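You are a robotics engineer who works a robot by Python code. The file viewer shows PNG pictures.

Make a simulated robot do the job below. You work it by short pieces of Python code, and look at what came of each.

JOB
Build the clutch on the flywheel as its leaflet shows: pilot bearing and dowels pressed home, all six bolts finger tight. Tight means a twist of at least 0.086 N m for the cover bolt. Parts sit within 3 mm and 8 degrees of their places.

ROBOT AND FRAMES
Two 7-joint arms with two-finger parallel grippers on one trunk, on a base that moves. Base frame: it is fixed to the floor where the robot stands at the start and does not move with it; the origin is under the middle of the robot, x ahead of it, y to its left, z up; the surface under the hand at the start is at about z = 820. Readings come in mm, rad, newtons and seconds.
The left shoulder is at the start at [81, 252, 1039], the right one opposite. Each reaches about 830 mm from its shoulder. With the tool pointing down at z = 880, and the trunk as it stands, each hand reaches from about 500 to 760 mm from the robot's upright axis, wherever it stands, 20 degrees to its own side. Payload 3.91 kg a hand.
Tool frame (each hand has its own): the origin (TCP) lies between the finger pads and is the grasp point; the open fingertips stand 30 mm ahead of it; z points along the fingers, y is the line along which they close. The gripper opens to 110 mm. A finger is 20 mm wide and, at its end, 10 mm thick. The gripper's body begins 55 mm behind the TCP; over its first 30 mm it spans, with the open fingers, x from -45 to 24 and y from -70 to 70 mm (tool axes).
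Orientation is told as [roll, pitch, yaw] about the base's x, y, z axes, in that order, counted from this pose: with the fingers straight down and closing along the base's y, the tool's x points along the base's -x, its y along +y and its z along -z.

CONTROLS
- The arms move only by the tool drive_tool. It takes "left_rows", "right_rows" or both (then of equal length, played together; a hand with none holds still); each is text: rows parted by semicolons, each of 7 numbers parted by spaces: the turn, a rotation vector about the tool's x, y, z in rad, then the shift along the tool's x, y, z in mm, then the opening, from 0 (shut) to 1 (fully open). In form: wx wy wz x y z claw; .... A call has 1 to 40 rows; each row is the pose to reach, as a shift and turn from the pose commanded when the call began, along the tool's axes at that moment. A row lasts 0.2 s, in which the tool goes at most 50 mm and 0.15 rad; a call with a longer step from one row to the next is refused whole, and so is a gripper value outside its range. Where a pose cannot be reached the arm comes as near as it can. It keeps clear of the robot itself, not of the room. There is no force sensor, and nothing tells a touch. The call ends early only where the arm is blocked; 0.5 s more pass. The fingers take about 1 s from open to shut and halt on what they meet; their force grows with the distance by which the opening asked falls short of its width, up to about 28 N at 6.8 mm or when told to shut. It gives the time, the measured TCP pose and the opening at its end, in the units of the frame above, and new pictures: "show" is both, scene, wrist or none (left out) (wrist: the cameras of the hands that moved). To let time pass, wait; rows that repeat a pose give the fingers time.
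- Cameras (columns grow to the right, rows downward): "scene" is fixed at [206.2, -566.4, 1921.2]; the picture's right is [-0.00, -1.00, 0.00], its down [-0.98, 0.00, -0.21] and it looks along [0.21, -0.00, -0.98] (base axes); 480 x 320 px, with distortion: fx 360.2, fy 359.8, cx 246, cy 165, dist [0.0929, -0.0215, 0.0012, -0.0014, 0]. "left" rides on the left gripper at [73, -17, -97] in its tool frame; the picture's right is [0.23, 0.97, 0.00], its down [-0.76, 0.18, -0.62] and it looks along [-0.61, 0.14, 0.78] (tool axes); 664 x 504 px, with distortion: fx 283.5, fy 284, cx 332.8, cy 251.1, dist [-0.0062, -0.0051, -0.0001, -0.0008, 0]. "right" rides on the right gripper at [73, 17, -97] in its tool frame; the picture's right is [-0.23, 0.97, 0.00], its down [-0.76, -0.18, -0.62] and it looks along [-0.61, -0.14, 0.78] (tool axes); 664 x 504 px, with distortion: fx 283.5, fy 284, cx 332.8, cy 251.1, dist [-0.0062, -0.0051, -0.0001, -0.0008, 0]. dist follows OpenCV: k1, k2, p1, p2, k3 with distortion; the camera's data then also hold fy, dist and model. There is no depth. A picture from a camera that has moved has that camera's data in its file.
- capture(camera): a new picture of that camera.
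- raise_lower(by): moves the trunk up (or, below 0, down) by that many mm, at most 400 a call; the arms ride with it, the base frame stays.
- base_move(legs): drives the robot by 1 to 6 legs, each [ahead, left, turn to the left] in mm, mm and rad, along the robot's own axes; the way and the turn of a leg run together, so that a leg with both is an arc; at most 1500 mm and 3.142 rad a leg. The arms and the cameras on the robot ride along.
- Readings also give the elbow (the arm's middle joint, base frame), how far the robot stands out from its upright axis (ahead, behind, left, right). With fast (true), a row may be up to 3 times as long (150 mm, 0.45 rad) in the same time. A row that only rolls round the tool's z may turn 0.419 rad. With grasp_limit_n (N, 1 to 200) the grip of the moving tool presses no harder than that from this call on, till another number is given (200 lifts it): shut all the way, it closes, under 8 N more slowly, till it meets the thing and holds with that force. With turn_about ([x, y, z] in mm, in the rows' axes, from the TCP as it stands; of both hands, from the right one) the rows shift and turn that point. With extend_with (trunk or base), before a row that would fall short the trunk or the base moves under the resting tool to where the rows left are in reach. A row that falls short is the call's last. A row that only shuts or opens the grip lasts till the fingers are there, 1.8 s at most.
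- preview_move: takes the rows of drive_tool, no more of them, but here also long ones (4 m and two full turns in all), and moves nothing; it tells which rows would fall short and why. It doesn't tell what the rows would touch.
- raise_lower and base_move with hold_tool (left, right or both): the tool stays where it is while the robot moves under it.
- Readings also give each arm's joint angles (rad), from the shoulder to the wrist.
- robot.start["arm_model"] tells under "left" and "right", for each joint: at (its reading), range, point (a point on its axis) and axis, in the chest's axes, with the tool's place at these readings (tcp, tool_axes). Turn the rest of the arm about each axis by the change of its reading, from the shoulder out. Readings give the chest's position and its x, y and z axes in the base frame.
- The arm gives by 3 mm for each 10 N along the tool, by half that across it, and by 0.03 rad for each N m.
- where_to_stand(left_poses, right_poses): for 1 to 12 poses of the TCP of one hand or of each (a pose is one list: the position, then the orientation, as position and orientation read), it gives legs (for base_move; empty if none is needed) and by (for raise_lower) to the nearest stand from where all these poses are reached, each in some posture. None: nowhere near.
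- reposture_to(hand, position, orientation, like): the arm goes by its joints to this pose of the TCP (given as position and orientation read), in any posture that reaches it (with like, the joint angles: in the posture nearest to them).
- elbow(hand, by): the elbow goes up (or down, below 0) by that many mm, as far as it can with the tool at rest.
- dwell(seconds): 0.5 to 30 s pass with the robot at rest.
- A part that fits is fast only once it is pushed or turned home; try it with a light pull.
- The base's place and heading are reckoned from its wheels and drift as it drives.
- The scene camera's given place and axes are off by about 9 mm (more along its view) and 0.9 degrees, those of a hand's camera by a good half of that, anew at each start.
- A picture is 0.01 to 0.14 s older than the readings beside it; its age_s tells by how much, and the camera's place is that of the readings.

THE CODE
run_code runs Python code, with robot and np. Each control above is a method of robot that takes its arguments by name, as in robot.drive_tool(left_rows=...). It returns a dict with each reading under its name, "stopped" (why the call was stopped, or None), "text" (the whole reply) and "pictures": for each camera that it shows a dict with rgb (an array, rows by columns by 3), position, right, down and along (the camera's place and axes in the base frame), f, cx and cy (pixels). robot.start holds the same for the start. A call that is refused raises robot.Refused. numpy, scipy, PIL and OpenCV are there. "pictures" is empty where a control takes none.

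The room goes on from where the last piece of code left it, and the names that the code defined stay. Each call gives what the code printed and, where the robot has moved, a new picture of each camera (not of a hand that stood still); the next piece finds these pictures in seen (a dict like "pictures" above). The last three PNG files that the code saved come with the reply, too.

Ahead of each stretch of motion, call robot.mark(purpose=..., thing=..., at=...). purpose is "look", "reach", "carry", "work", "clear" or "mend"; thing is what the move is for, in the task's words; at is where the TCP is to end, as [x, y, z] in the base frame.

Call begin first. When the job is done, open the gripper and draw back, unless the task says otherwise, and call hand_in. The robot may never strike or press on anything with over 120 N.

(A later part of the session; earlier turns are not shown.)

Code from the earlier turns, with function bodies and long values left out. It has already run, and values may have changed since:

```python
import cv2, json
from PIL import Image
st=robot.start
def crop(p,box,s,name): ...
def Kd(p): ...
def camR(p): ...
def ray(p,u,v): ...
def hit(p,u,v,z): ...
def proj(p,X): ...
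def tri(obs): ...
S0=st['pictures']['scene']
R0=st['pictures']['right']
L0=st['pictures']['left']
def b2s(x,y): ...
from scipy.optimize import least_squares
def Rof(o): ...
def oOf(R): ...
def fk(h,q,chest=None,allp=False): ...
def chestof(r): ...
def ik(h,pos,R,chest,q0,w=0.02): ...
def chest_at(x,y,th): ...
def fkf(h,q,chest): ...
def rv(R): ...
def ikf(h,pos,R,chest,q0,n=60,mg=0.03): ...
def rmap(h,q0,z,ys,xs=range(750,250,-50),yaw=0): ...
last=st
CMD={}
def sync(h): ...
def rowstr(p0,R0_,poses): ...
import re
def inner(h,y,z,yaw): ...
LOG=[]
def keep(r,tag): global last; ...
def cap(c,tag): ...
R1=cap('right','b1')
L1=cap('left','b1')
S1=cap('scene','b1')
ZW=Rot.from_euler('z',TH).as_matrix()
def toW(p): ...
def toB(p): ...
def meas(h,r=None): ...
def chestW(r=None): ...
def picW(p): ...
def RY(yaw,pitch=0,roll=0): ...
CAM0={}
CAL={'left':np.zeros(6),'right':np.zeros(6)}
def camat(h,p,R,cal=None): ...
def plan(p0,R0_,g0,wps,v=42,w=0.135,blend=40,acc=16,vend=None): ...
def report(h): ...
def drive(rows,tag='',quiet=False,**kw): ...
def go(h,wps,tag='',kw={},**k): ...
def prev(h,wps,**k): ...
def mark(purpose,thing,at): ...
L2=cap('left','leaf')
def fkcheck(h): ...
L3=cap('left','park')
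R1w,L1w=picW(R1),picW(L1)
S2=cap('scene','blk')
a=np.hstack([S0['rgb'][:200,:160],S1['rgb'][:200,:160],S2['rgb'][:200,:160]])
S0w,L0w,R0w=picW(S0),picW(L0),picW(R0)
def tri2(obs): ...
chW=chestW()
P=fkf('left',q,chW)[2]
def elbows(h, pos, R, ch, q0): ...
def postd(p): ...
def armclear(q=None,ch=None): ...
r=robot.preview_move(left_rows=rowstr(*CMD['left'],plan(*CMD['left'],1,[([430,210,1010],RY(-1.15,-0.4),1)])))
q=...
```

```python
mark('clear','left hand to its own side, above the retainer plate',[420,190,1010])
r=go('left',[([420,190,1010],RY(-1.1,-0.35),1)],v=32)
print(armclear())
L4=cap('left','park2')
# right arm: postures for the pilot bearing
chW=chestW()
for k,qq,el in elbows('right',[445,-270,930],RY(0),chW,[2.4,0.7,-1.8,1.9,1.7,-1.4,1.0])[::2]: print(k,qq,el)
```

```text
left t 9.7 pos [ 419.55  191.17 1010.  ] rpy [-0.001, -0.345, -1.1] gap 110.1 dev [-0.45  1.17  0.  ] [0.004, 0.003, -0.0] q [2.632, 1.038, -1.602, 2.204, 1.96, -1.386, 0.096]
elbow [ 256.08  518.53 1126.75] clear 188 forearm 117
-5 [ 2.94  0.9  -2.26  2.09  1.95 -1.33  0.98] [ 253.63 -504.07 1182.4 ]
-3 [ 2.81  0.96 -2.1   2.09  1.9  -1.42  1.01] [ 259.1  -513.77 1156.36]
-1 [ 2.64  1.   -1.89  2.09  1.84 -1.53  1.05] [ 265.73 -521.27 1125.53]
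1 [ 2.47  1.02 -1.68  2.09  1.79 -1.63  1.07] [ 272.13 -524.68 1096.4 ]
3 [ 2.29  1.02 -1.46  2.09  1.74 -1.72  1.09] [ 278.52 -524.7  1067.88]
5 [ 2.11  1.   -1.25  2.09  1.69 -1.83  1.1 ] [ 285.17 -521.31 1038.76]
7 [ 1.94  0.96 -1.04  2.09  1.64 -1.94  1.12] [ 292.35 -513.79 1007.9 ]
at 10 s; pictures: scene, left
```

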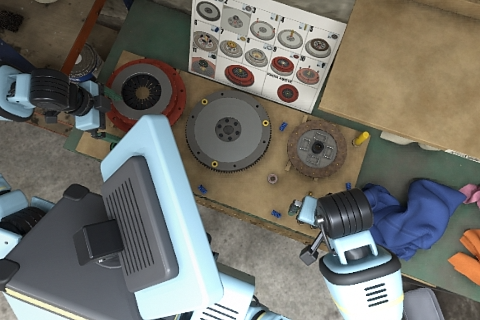

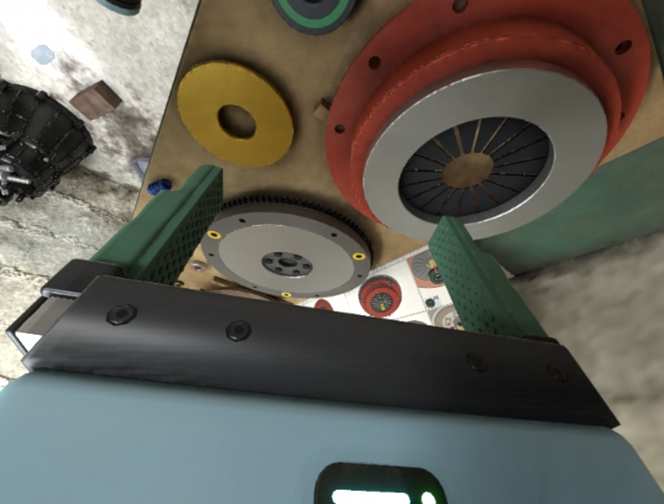

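```python
def gam(a,g=0.6): return (255*(a/255.)**g).astype(np.uint8)
crop(np.hstack([gam(L2['rgb'][0:400,0:200]),gam(L3['rgb'][0:400,0:200])]),(0,0,400,400),3.5,'a.png')
crop(S0,(280,0,480,200),6,'b.png')
crop(gam(L4['rgb']),(0,150,330,400),4,'c.png')
L2w,L3w,L4w=picW(L2),picW(L3),picW(L4)
for z in(850,900,950,1000,1050,1100,1200):
    X=hit(S0w,319,108,z);print(z,X,hit(S0w,479,160,z),proj(L2w,X),proj(L3w,X),proj(L4w,X),proj(picW(R1),X))
```

```text
850 [ 712.18 -322.45  850.  ] [ 714.97 -813.1   850.  ] [[104.78  74.07]] [[147.02 147.66]] [[298.44 318.59]] [[403.5  298.56]]
900 [ 690.23 -319.16  900.  ] [ 692.9  -786.92  900.  ] [[74.26 92.08]] [[124.91 166.03]] [[288.37 336.5 ]] [[409.8  311.06]]
950 [ 668.29 -315.88  950.  ] [ 670.82 -760.73  950.  ] [[ 36.7  114.59]] [[ 98.8  187.83]] [[277.03 356.68]] [[417.53 326.4 ]]
1000 [ 646.35 -312.6  1000.  ] [ 648.75 -734.55 1000.  ] [[-10.28 143.45]] [[ 67.59 214.07]] [[264.16 379.55]] [[427.24 345.7 ]]
1050 [ 624.4  -309.31 1050.  ] [ 626.68 -708.36 1050.  ] [[-69.5  181.56]] [[ 29.81 246.2 ]] [[249.45 405.69]] [[439.8  370.67]]
1100 [ 602.46 -306.03 1100.  ] [ 604.6  -682.18 1100.  ] [[-141.59  233.11]] [[-16.25 286.18]] [[232.5  435.79]] [[456.64 404.22]]
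1200 [ 558.57 -299.46 1200.  ] [ 560.45 -629.8  1200.  ] [[-53.56 333.81]] [[-133.66  398.26]] [[189.85 511.46]] [[515.41 522.21]]
at 10 s; pictures: a.png, b.png, c.png
```

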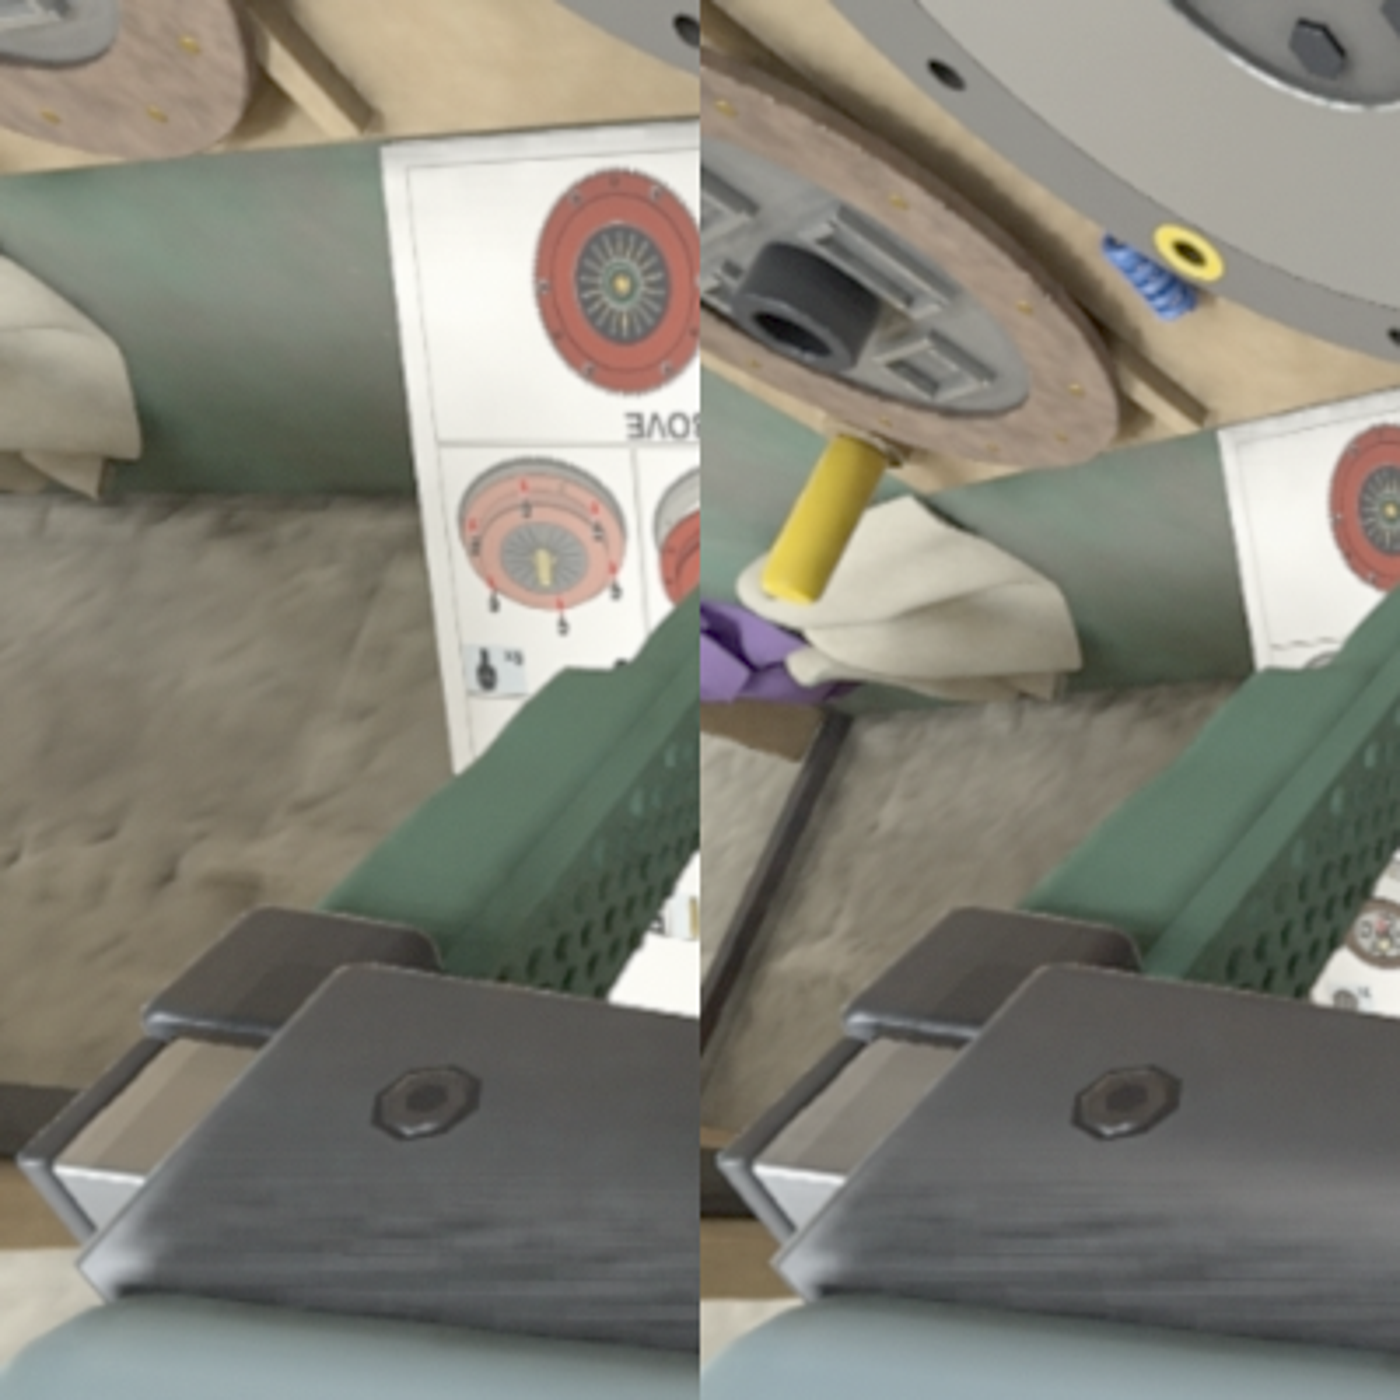

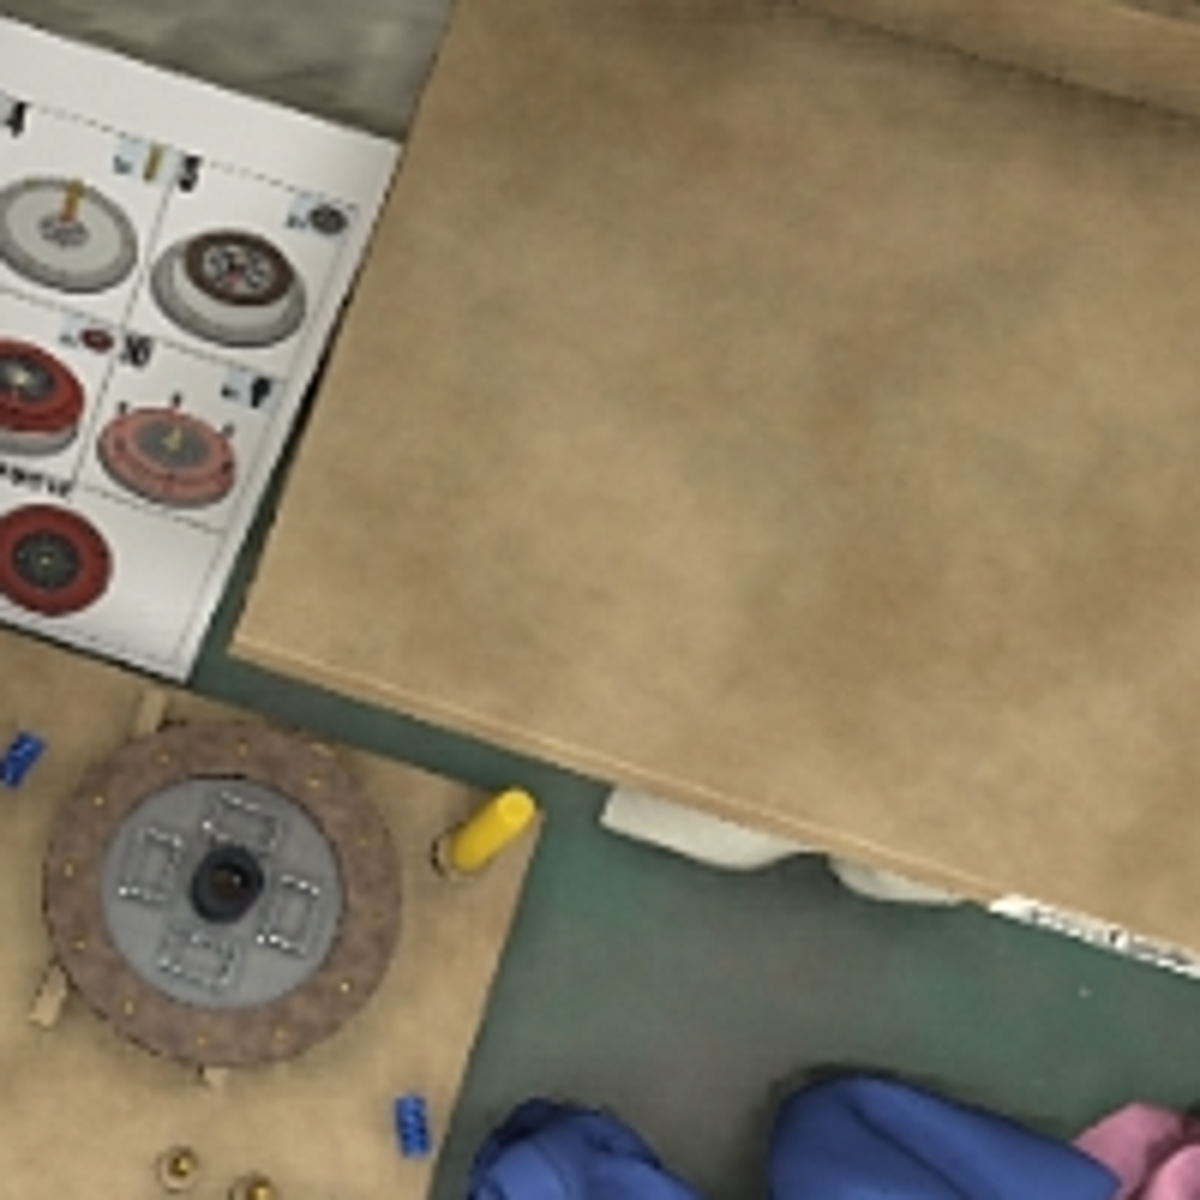

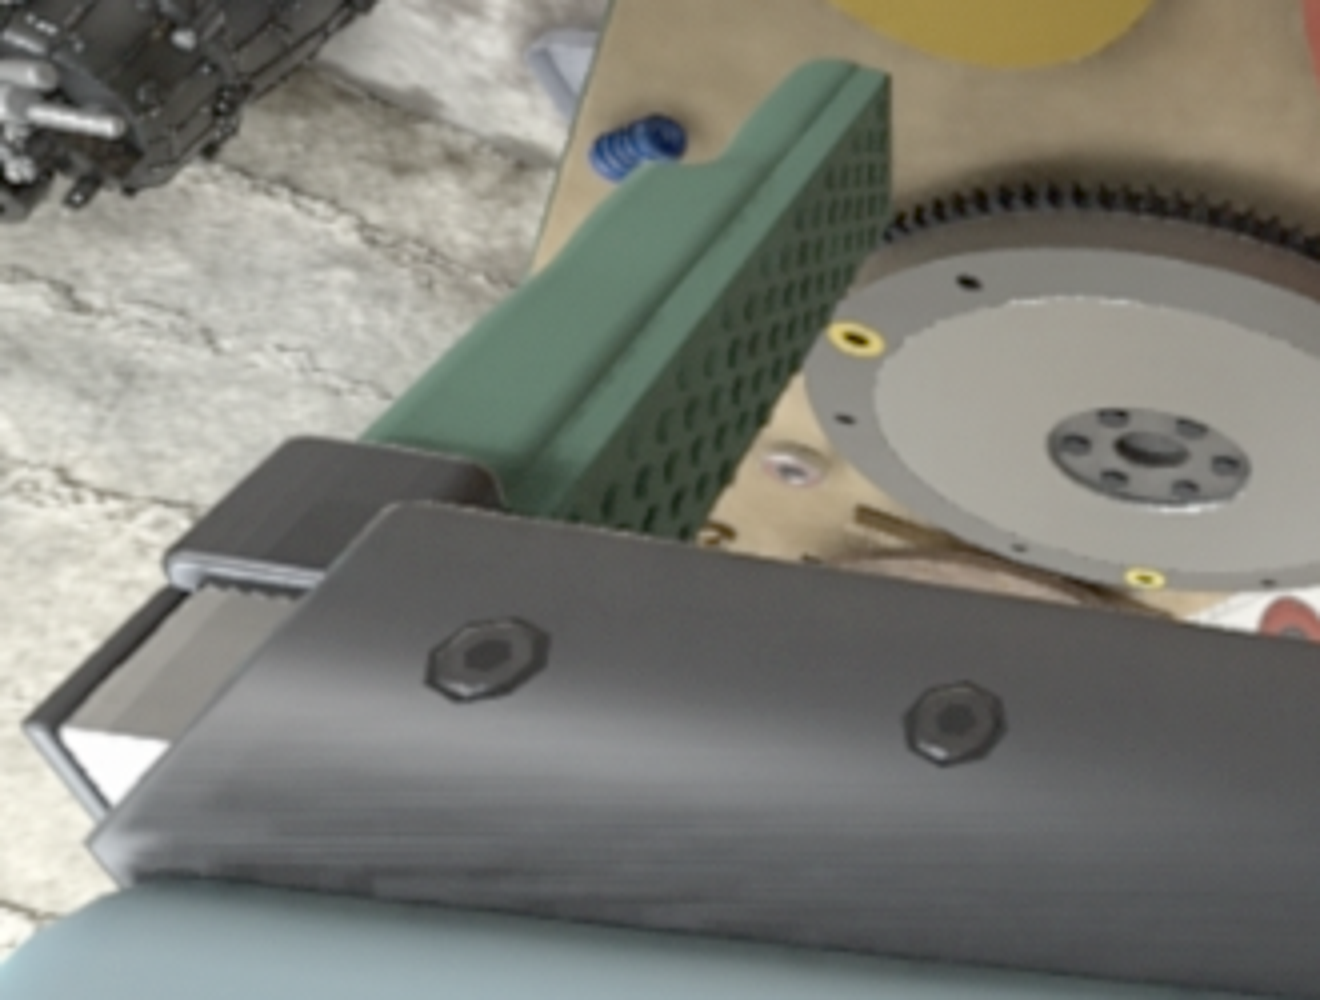

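```python
for p,u,v in[(L2w,3,311),(L2w,3,331),(L2w,3,356),(L3w,3,329),(L3w,3,348),(L3w,3,370)]:
    r_=ray(p,u,v);print(p['position']+r_*(-300-p['position'][1])/r_[1])
print(hit(S0w,280+800/6,5/6,1150),hit(S0w,319,107,1150))
print('tool',tri([(L3w,(790-700)/3.5,590/3.5),(S0w,280+517/6-.5,803/6-.5)]), hit(picW(R1),230+477/5,60+1095/5,835))
print('hub',tri([(L3w,(792-700)/3.5,326/3.5),(picW(R1),230+748/5-.5,60+972/5-.5),(L1w,303/3-.5,552/3-.5)]))
print('dowB',tri([(L3w,(1189-700)/3.5-.5,252/3.5-.5),(L1w,715/3-.5,657/3-.5),(L4w,1145/4-.5,150+578/4-.5)]))
print('dowA',tri([(L1w,1001/3-.5,316/3-.5),(L4w,856/4-.5,150+339/4-.5)]))
```

```text
[ 699.41 -300.   1140.92]
[ 705.58 -300.   1158.78]
[ 713.31 -300.   1181.39]
[ 627.82 -300.   1138.63]
[ 633.91 -300.   1157.09]
[ 640.91 -300.   1178.52]
[ 907.57 -426.   1150.  ] [ 582.79 -302.   1150.  ]
tool (array([ 649.2 , -467.48,  918.82]), [np.float64(4.45639329464017), np.float64(4.456393294640288)]) [ 637.67 -465.21  835.  ]
hub (array([ 576.51, -356.74,  867.29]), [np.float64(1.1646201950013981), np.float64(3.7832972298075496), np.float64(3.0260625653001316)])
dowB (array([ 594.32, -181.86,  864.79]), [np.float64(0.5442561332536613), np.float64(0.6453930510467686), np.float64(0.8361014317460612)])
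dowA (array([419.  , -82.2 , 865.22]), [np.float64(0.18006072897725303), np.float64(0.18006072897739644)])
at 10 s; pictures: none, as the robot has not moved
```

```python
def blob(rgb,u,v,r=6,mode='dark',it=3):
    g=rgb.astype(float)
    if mode=='dark': f=-g.sum(2)
    elif mode=='yellow': f=(g[...,0]+g[...,1])/2-g[...,2]
    elif mode=='blue': f=g[...,2]-g[...,0]
    elif mode=='red': f=g[...,0]-g[...,1]
    elif mode=='green': f=g[...,1]-g[...,0]
    yy,xx=np.mgrid[:f.shape[0],:f.shape[1]]
    for i in range(it):
        d=np.hypot(xx-u,yy-v);m=d<=r;ring=(d>r-1)&(d<=r+1)
        bg=np.median(f[ring]);pk=f[m].max();w=np.clip((f-bg)/(pk-bg+1e-6)-0.3,0,0.4)*m
        u,v=(w*xx).sum()/w.sum(),(w*yy).sum()/w.sum()
    return np.array([u,v])
def view(e,cal=None):
    """camera of a log entry in W, from the hand's reading and my calibration"""
    if e['cam']=='scene':
        c=CALS if cal is None else cal;q=picW(e['p']);C=cv2.Rodrigues(np.array(c[3:],float))[0]@camR(q)
        q.update(position=q['position']+c[:3],right=C[:,0],down=C[:,1],along=C[:,2]);return q
    h=e['cam']
    if 'pose' not in e:
        q=picW(e['p']);t,C=CAM0[h];U,_,V=np.linalg.svd(camR(q));Rt=U@V@C.T;p1=q['position']-Rt@t
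        p2,R2=meas(h,e['r']);e['pose']=((p1+p2)/2,cv2.Rodrigues(rv(R2@Rt.T)/2)[0]@Rt);e['dis']=(p1-p2,rv(Rt@R2.T))
    q=camat(h,*e['pose'],cal);q['rgb']=e['p']['rgb'];return q
CALS=np.zeros(6)
def E(tag,cam): return [e for e in LOG if e['tag']==tag and e['cam']==cam][-1]
for e in LOG:
    view(e);print(e['tag'],e['cam'],e.get('dis',[0,0])[0],np.round(e.get('dis',[0,0])[1],4).tolist())
FC=np.array([536,-80,865.]);FA=np.radians(181)
def holes(c,a0,rd,rb): 
    return [c+np.array([np.cos(a0+np.radians(a)),np.sin(a0+np.radians(a)),0])*(rd if a%120==0 else rb) for a in(0,120,240,30,90,150,210,270,330)]
def overlay(v,pts,box,s,name=None,curves=[]):
    im=np.array(Image.fromarray(v['rgb']).crop(box).resize((int((box[2]-box[0])*s),int((box[3]-box[1])*s)),Image.BICUBIC))
    f=lambda X:(proj(v,X)+0.5-box[:2])*s-0.5
    if len(pts):
      for i,x in enumerate(f(pts)):
        if np.abs(x).max()<5000: cv2.drawMarker(im,tuple(int(round(a)) for a in x),(255,0,255),cv2.MARKER_CROSS,9,1)
    for c in curves:
        for x in f(c):
            if np.abs(x).max()<5000: cv2.circle(im,tuple(int(round(a)) for a in x),1,(0,255,255),-1)
    if name: Image.fromarray(im).save(name)
    return im
H=holes(FC,FA,117,117)
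ims=[overlay(view(E(t,c)),H,b,2) for t,c,b in[('b1','left',(200,60,430,290)),('b1','right',(434,60,664,290)),('park2','left',(170,120,400,350)),('blk','scene',(115,20,345,250))]]
Image.fromarray(np.hstack(ims)).save('a.png')
SH=np.array([[566,-1200,1137],[910,-298,1182]],float)
def shd(p): return float(np.linalg.norm(np.maximum(np.maximum(SH[0]-p,p-SH[1]),0)))
qr=np.array(last['right_joint angles'])
for seed in([2.4,1.0,-1.7,2.1,1.8,-1.6,1.07],[2.4,1.0,-1.7,2.1,-1.35,1.6,-2.07]):
    qt,e=ikf('right',np.array([425,-262,960.]),RY(0),chW,seed,100);print(qt,e)
    for f in np.linspace(0,1,9):
        p,R,P,_=fkf('right',qr*(1-f)+qt*f,chW);print('  ',p,R[:,2],P[5],P[3],round(shd(p+30*R[:,2])),round(shd(P[5])))
```

```text
base scene 0 0
b1 right [-0.68  0.05  0.56] [-0.0014, 0.0012, -0.0004]
b1 left [-0.31  0.48  0.94] [-0.0025, 0.0001, 0.0002]
b1 scene 0 0
leaf left [ 0.01 -0.86  2.55] [0.0002, -0.002, 0.0015]
park left [-0.5  -0.5  -0.68] [-0.0013, 0.0007, -0.0041]
blk scene 0 0
park2 left [ 0.74 -0.92 -0.69] [0.0002, -0.0005, -0.0029]
[ 2.52  1.02 -1.63  2.14  1.87 -1.68  1.13] 0.04412372512476079
   [ 338.13 -382.76 1136.91] [ 0. -0. -1.] [ 337.9  -382.61 1326.88] [  93.11 -537.07 1219.8 ] 230 270
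   [ 356.85 -326.56 1148.55] [ 0.16  0.61 -0.78] [ 325.7  -442.38 1295.89] [  67.98 -561.43 1174.81] 205 266
   [ 388.38 -305.25 1211.17] [ 0.33  0.92 -0.23] [ 326.01 -479.42 1254.35] [  63.45 -578.63 1126.01] 170 251
   [ 437.5  -334.66 1265.13] [0.51 0.81 0.28] [ 340.94 -489.43 1212.12] [  79.16 -587.96 1081.71] 146 227
   [ 505.57 -371.12 1258.87] [0.73 0.53 0.42] [ 366.41 -472.4  1178.44] [ 111.53 -589.21 1049.46] 97 200
   [ 567.5  -361.08 1188.64] [0.91 0.38 0.16] [ 394.13 -432.54 1158.2 ] [ 154.36 -582.64 1034.82] 11 172
   [ 579.14 -304.28 1087.44] [ 0.86  0.39 -0.33] [ 415.56 -377.54 1150.42] [ 199.91 -568.97 1040.44] 60 150
   [ 521.52 -255.54  997.75] [ 0.5   0.32 -0.8 ] [ 425.69 -317.25 1149.75] [ 240.23 -549.23 1065.89] 174 140
   [ 424.97 -261.98  960.  ] [ 0.  0. -1.] [ 424.83 -262.02 1149.98] [ 268.31 -524.65 1107.87] 253 146
[ 2.52  1.02 -1.63  2.14 -1.28  1.68 -2.01] 0.04502645915979199
   [ 338.13 -382.76 1136.91] [ 0. -0. -1.] [ 337.9  -382.61 1326.88] [  93.11 -537.07 1219.8 ] 230 270
   [ 332.04 -422.31 1107.1 ] [ 0.03  0.11 -0.99] [ 325.71 -442.39 1295.91] [  67.99 -561.43 1174.81] 241 266
   [ 335.33 -439.07 1068.99] [ 0.05  0.21 -0.98] [ 326.02 -479.44 1254.39] [  63.46 -578.63 1126.01] 249 251
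   [ 349.17 -432.36 1031.16] [ 0.04  0.3  -0.95] [ 340.96 -489.48 1212.17] [  79.17 -587.96 1081.71] 254 227
   [ 369.7  -405.63 1000.68] [ 0.02  0.35 -0.94] [ 366.44 -472.47 1178.48] [ 111.54 -589.21 1049.46] 256 200
   [ 390.75 -365.86  980.39] [-0.02  0.35 -0.94] [ 394.17 -432.62 1158.22] [ 154.36 -582.64 1034.79] 255 172
   [ 407.3  -322.28  968.87] [-0.04  0.29 -0.96] [ 415.62 -377.61 1150.43] [ 199.93 -568.97 1040.39] 254 150
   [ 417.94 -284.74  962.74] [-0.04  0.17 -0.98] [ 425.76 -317.28 1149.75] [ 240.26 -549.22 1065.81] 253 140
   [ 424.97 -261.98  960.01] [ 0.  0. -1.] [ 424.89 -262.01 1149.98] [ 268.38 -524.63 1107.76] 253 146
at 10 s; pictures: a.png
```

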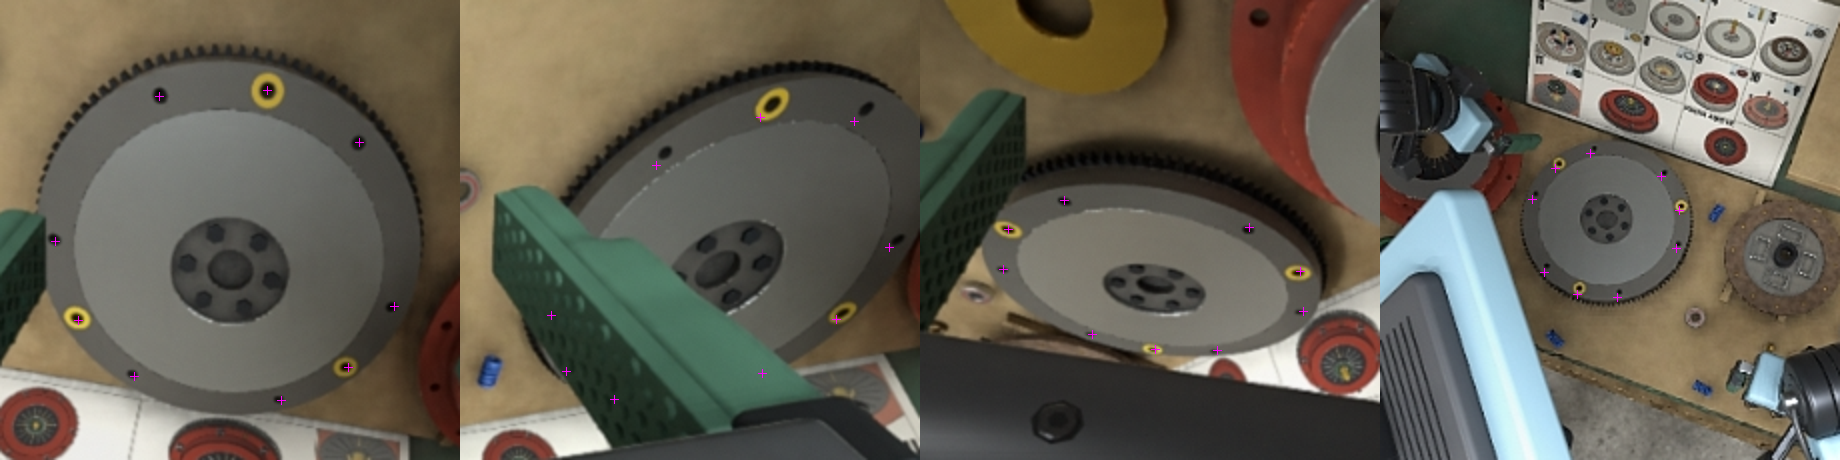

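```python
tgt=np.array([432,-258,965.])
qt,e=ikf('right',tgt,RY(0),chW,[2.4,1.0,-1.6,2.1,-1.35,1.6,-2.07],100)
mark('reach','pilot bearing',tgt)
r=keep(robot.reposture_to(hand='right',position=toB(tgt).tolist(),orientation=oOf(ZW@RY(0)).tolist(),like=qt.tolist()),'')
print(r['stopped']);CMD['right']=(tgt,RY(0));report('right');print(toW(last['right_elbow']),chestW()[0])
cap('right','p1');cap('scene','p1')
crop(E('p1','right')['p'],(200,0,664,300),3,'a.png')
```

```text
None
right t 14.0 pos [ 432.25 -257.8   965.1 ] rpy [-0.002, -0.003, -0.003] gap 110.1 dev [0.25 0.2  0.1 ] [-0.002, -0.003, -0.003] q [2.412, 0.993, -1.491, 2.107, -1.3, 1.751, -1.997]
[ 279.91 -519.54 1094.8 ] [  64.41   -5.86 1049.2 ]
at 14 s; pictures: scene, right, a.png
```

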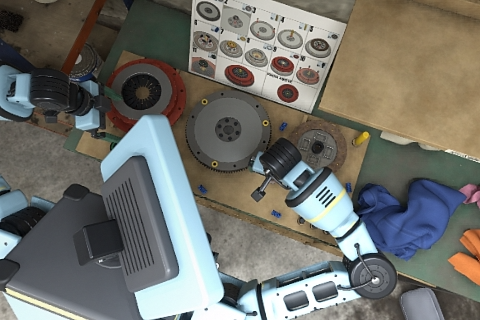

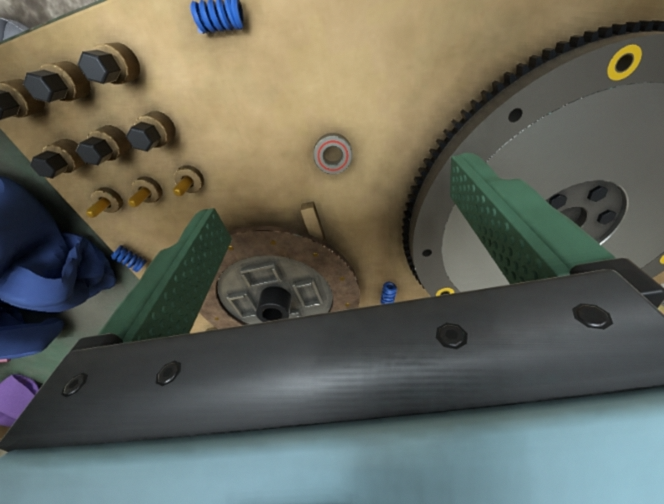

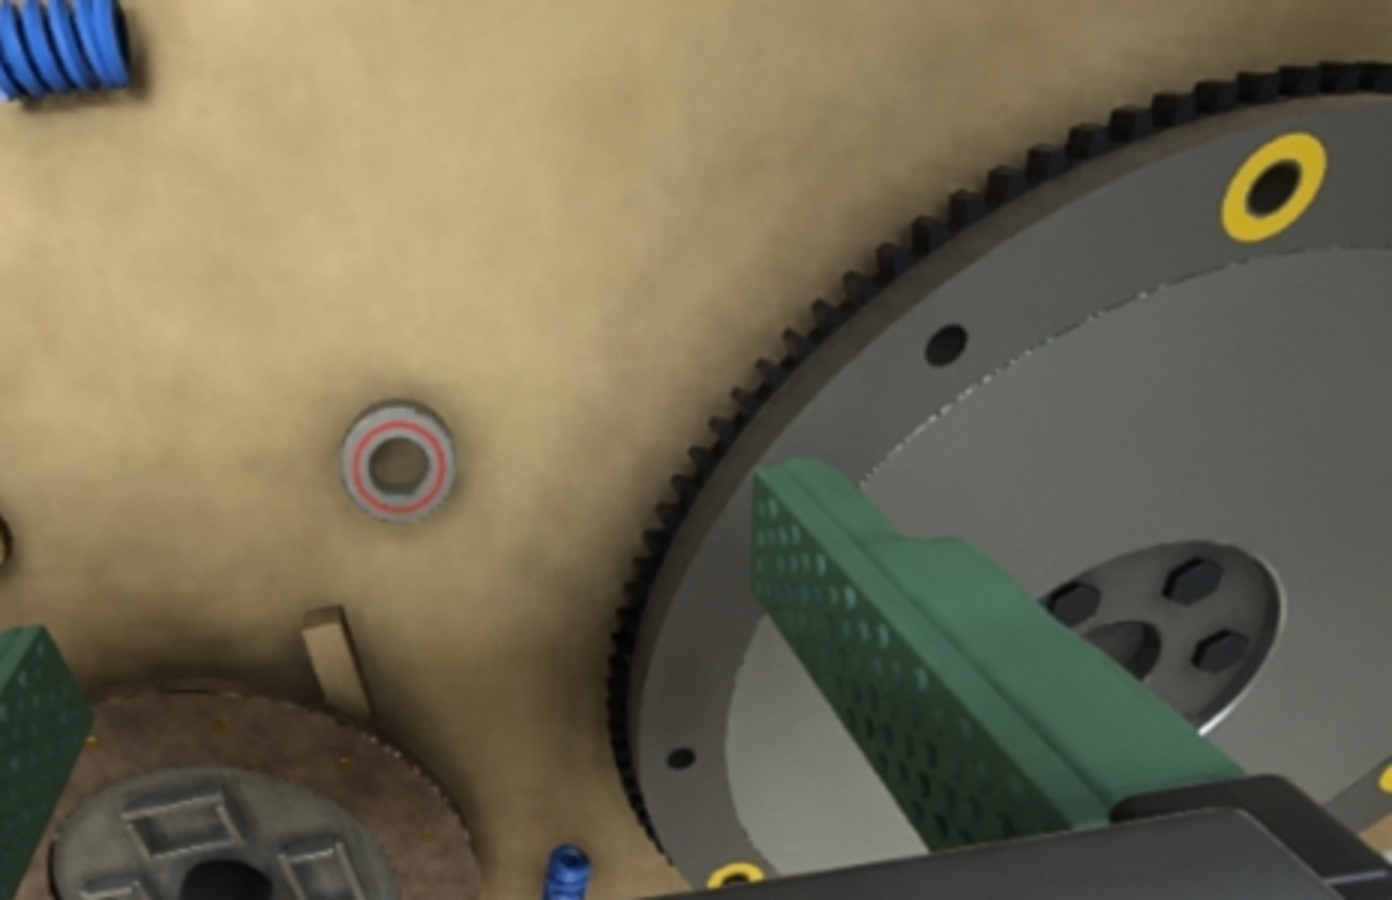

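```python
LOG.append(dict(tag='s',cam='right',p=R0,r=st,start=True));LOG.append(dict(tag='s',cam='left',p=L0,r=st,start=True))
for e in LOG: view(e)
OBS=[]   # (entry,name,u,v,sigma)
def ob(tag,cam,name,u,v,r=None,mode='dark',sg=0.35):
    e=E(tag,cam)
    if r: u,v=blob(e['p']['rgb'],u,v,r,mode)
    OBS[:]=[o for o in OBS if not(o[0] is e and o[1]==name)]
    OBS.append((e,name,u,v,sg));return u,v
# hole names: h0=A(near) h1=B(right) h2=C(left) h3..h8 = bolts at +30,+90,.. from A (ccw)
for n,(u,v) in dict(h0=(333.3,105),h1=(238,218.5),h2=(372.3,243),h3=(279.7,107.3),h4=(227,179.3),h5=(265.7,246.5),h6=(339,259),h7=(395.3,213),h8=(378.7,131)).items():
    ob('b1','left',n,u,v,*((9,'yellow') if n in'h0h1h2' else(5,'dark')))
for n,(u,v) in dict(h0=(213.5,234.3),h1=(285.8,294),h2=(358.5,256),h3=(211,254),h4=(254.5,286.5),h7=(334,234.5),h8=(241.7,220)).items():
    ob('park2','left',n,u,v,*((9,'yellow') if n in'h0h1h2' else(4,'dark')))
for n,(u,v) in dict(h0=(313,18),h1=(139,71.5),h5=(200,96),h6=(290,75),h4=(69.5,20.5)).items():
    if n=='h0': n='h2'
    ob('park','left',n,u,v,*((15,'yellow') if n in'h0h1h2' else(7,'dark')))
for n,(u,v) in dict(h0=(590,112),h2=(625,216),h3=(536.5,136),h8=(637.5,114),h7=(653,180)).items():
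    ob('b1','right',n,u,v,*((12,'yellow') if n in'h0h1h2' else(6,'dark')))
for n,(u,v) in dict(h0=(624.5,62),h3=(515,114.6),h4=(426.7,252.6)).items():
    ob('p1','right',n,u,v,*((13,'dark') if n in'h0h1h2' else(10,'dark')))
for n,(u,v) in dict(h0=(283.6,188.3),h1=(225,273.3),h2=(339,282.4),h3=(241.8,194),h5=(251,291.6),h6=(313.6,296.4),h7=(352.5,258.6),h8=(323.8,202.3)).items():
    ob('s','right',n,u,v,*((9,'yellow') if n in'h0h1h2' else(4,'dark')))
for n,(u,v) in dict(h2=(52,205),h6=(18,212.6),h7=(67,177),h8=(12.5,75)).items():
    ob('s','left',n,u,v,*((10,'yellow') if n in'h0h1h2' else(6,'dark')))
for n,a in dict(h0=(618,536),h1=(822,372),h2=(578,287),h3=(698,544),h4=(817,447),h5=(790,305),h6=(650,257),h7=(532,347),h8=(554,491)).items():
    ob('blk','scene',n,*b2s(*a),*((5,'yellow') if n in'h0h1h2' else(3,'dark')))
for t,c,u,v,r_ in[('p1','right',332.7,155.3,19),('b1','right',432.7,155.2,11),('s','right',164.3,181.2,12),('b1','left',178,83.6,15),('blk','scene',272,178,6)]:
    e=E(t,c);g=e['p']['rgb'].astype(float);f=(g[...,0]-g[...,1])-0.8*(g[...,1]-g[...,2]);yy,xx=np.mgrid[:f.shape[0],:f.shape[1]]
    w=np.clip(f-8,0,None)*(np.hypot(xx-u,yy-v)<r_);print(t,c,(w*xx).sum()/w.sum(),(w*yy).sum()/w.sum());ob(t,c,'pilot',u,v,sg=0.5)
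PT={'pilot':np.array([439,-259,838.])};FLY=np.r_[FC,FA,117,117];SF=np.zeros(3)
TOOLOBS=[]
def ba(verbose=True):
    global FLY,SF,CALS
    ents=[];[ents.append(o[0]) for o in OBS if not any(o[0] is x for x in ents)]
    names=sorted({o[1] for o in OBS if not re.fullmatch(r'h\d',o[1])})
    for n in names:
        if n not in PT: PT[n]=tri([(view(o[0]),o[2],o[3]) for o in OBS if o[1]==n and not o[0].get('start')])[0]
    x0=np.r_[CAL['right'],CAL['left'],CALS,FLY,SF,np.concatenate([PT[n] for n in names]),np.concatenate([e.get('dx',np.zeros(6)) for e in ents])]
    by=[[o for o in OBS if o[0] is e] for e in ents];k0=27+3*len(names)
    def f(x,show=False):
        cal={'right':x[:6],'left':x[6:12],'scene':x[12:18]};fl=x[18:24];sf=x[24:27]
        P={n:x[27+3*i:30+3*i] for i,n in enumerate(names)};P.update({'h%d'%i:h for i,h in enumerate(holes(fl[:3],*fl[3:]))})
        res=[x[:3]/3.5,x[3:6]/0.008,x[6:9]/3.5,x[9:12]/0.008,x[12:15]/12,x[15:18]/0.016,sf/[10,10,0.02]]
        for i,(e,oo) in enumerate(zip(ents,by)):
            dx=x[k0+6*i:k0+6*i+6];res.append(dx/[.45,.45,.45,.0012,.0012,.0012])
            if e['cam']=='scene': v=view(e,cal['scene'])
            else: v=camat(e['cam'],e['pose'][0]+dx[:3],cv2.Rodrigues(dx[3:])[0]@e['pose'][1],cal[e['cam']])
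            X=np.array([P[o[1]] for o in oo])
            if e.get('start'): X=X@cv2.Rodrigues(np.array([0,0,sf[2]]))[0].T+[sf[0],sf[1],0]
            d=proj(v,X)-np.array([o[2:4] for o in oo]);res.append((d/np.array([o[4] for o in oo])[:,None]).ravel())
            if show: print(e['tag'],e['cam'],len(oo),'rms %.2f'%np.sqrt((d**2).mean()),[(o[1],a.round(1).tolist()) for o,a in zip(oo,d) if np.abs(a).max()>2.5*o[4]],dx[:3])
        for h,X,uv,sg in TOOLOBS: res.append((proj(camat(h,np.zeros(3),np.eye(3),cal[h]),X)[0]-uv)/sg)
        return np.concatenate(res)
    s=least_squares(f,x0,x_scale='jac',loss='soft_l1',f_scale=2.0,max_nfev=30);x=s.x
    CAL['right'],CAL['left'],CALS,FLY,SF=x[:6],x[6:12],x[12:18],x[18:24],x[24:27]
    for i,n in enumerate(names):PT[n]=x[27+3*i:30+3*i]
    for i,e in enumerate(ents): e['dx']=x[k0+6*i:k0+6*i+6]
    sd=np.sqrt(np.diag(np.linalg.pinv(s.jac.T@s.jac)))
    if verbose: f(x,True)
    for nm,a in(('right',0),('left',6),('scene',12)): print(nm,x[a:a+3],np.round(x[a+3:a+6],4).tolist(),'sd',sd[a:a+3],np.round(sd[a+3:a+6],4).tolist())
    print('fly',FLY[:3],np.degrees(FLY[3]),FLY[4:],'sd',sd[18:24]);print({n:PT[n].round(1).tolist() for n in names})
ba()
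for h in('right','left'):
    print(h,proj(camat(h,np.zeros(3),np.eye(3)),[[10,55,30],[-10,55,30],[10,-55,30],[-10,-55,30]]).tolist())
rgb=E('p1','right')['p']['rgb'];a=np.hstack([rgb[140:230,430:520],rgb[190:280,160:250]]);rgb=E('b1','left')['p']['rgb'];b=np.hstack([rgb[200:290,410:500],rgb[150:240,160:250]])
crop(gam(np.vstack([a,b]),0.7),(0,0,180,180),8,'a.png')
```

```text
p1 right 332.33972575013917 154.3051830862386
b1 right 433.20347287887904 155.81337574142526
s right 163.109947643979 181.93982643620453
b1 left 177.4725743745774 84.09516565246788
blk scene 272.3297180043384 177.27331887201737
b1 left 10 rms 0.21 [] [ 0.09 -0.    0.02]
park2 left 7 rms 1.06 [('h4', [1.4, -3.6])] [ 0.01  0.13 -0.18]
park left 5 rms 0.12 [] [-0.01 -0.17  0.32]
b1 right 6 rms 0.19 [] [ 0.2  -0.05  0.01]
p1 right 4 rms 0.24 [] [-0.3   0.07 -0.01]
s right 9 rms 0.20 [] [ 0.17 -0.   -0.07]
s left 4 rms 0.09 [] [-0.17  0.01 -0.09]
blk scene 10 rms 0.11 [] [0. 0. 0.]
right [-5.55 -2.41  5.4 ] [-0.0008, -0.0055, -0.0011] sd [1.61 1.7  1.76] [0.0017, 0.0022, 0.0025]
left [-0.04 -0.21 -1.36] [0.0, 0.0046, 0.0006] sd [1.28 1.34 1.55] [0.0019, 0.0022, 0.0022]
scene [-4.24  1.25  4.89] [-0.0031, 0.0059, 0.0031] sd [8.74 8.76 5.28] [0.0079, 0.0083, 0.0038]
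fly [534.99 -81.3  864.23] 180.45966517436548 [116.83 116.75] sd [0.87 1.21 2.18 0.   0.38 0.37]
{'pilot': [442.4, -260.8, 837.7]}
right [[451.4574766400736, 160.1577722374207], [450.30827915688263, 199.7805825952995], [221.13690012786157, 209.83506612979406], [238.5611543450163, 241.51058037103354]]
left [[438.98427472464783, 215.812068088815], [423.0966169452471, 245.3843811398835], [223.9864217633921, 170.08129505316495], [224.12467781134058, 206.61084227703617]]
at 14 s; pictures: a.png
```

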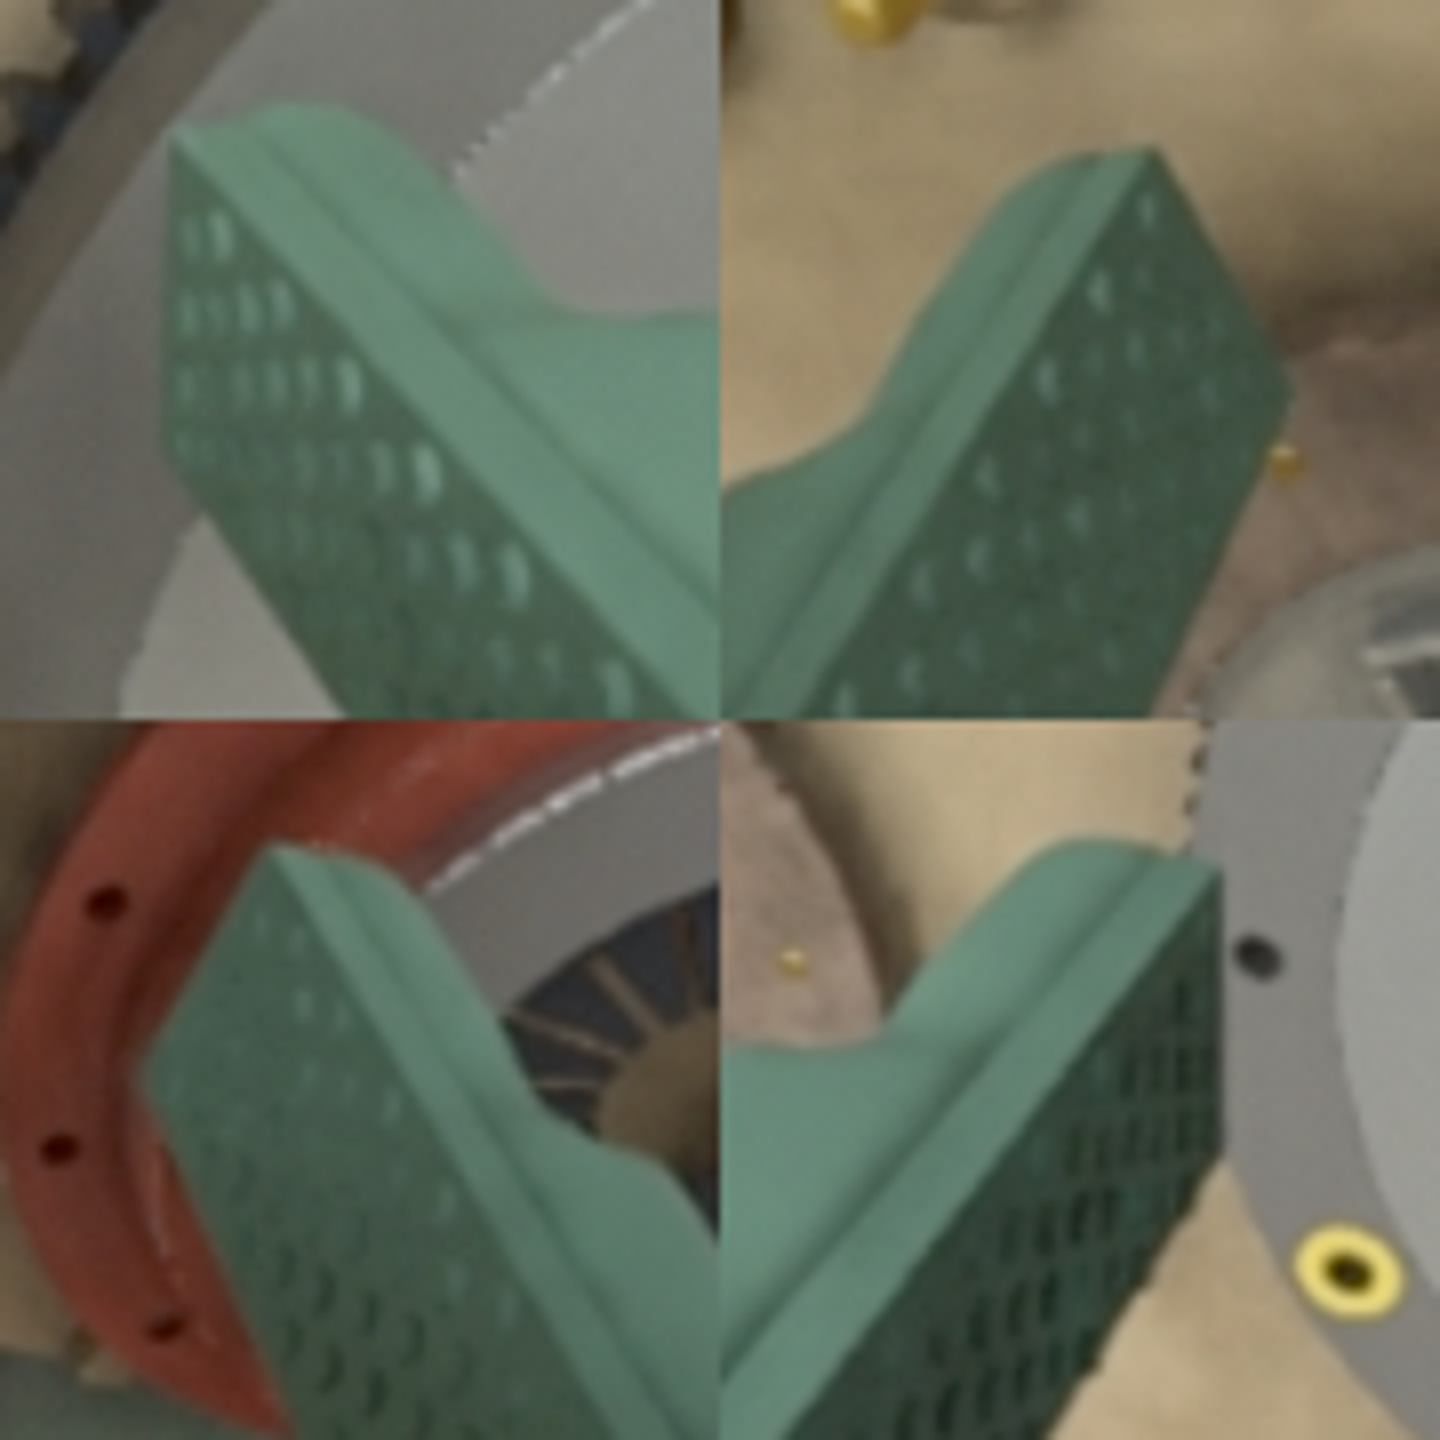

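```python
OBS[:]=[o for o in OBS if not(o[0]['tag']=='park2' and o[1]=='h4')]
mark('reach','pilot bearing',[442,-261,895])
r=go('right',[([442,-261,895],RY(0),48/110)],v=25)
cap('right','p2')
crop(gam(E('p2','right')['p']['rgb'],0.8),(240,120,440,270),7,'a.png')
```

```text
right t 15.3 pos [ 442.67 -260.85  895.9 ] rpy [-0.002, -0.001, 0.0] gap 47.7 dev [0.67 0.15 0.9 ] [-0.002, -0.001, -0.0] q [2.297, 1.011, -1.58, 2.126, -1.454, 1.627, -2.026]
at 15 s; pictures: scene, right, a.png
```

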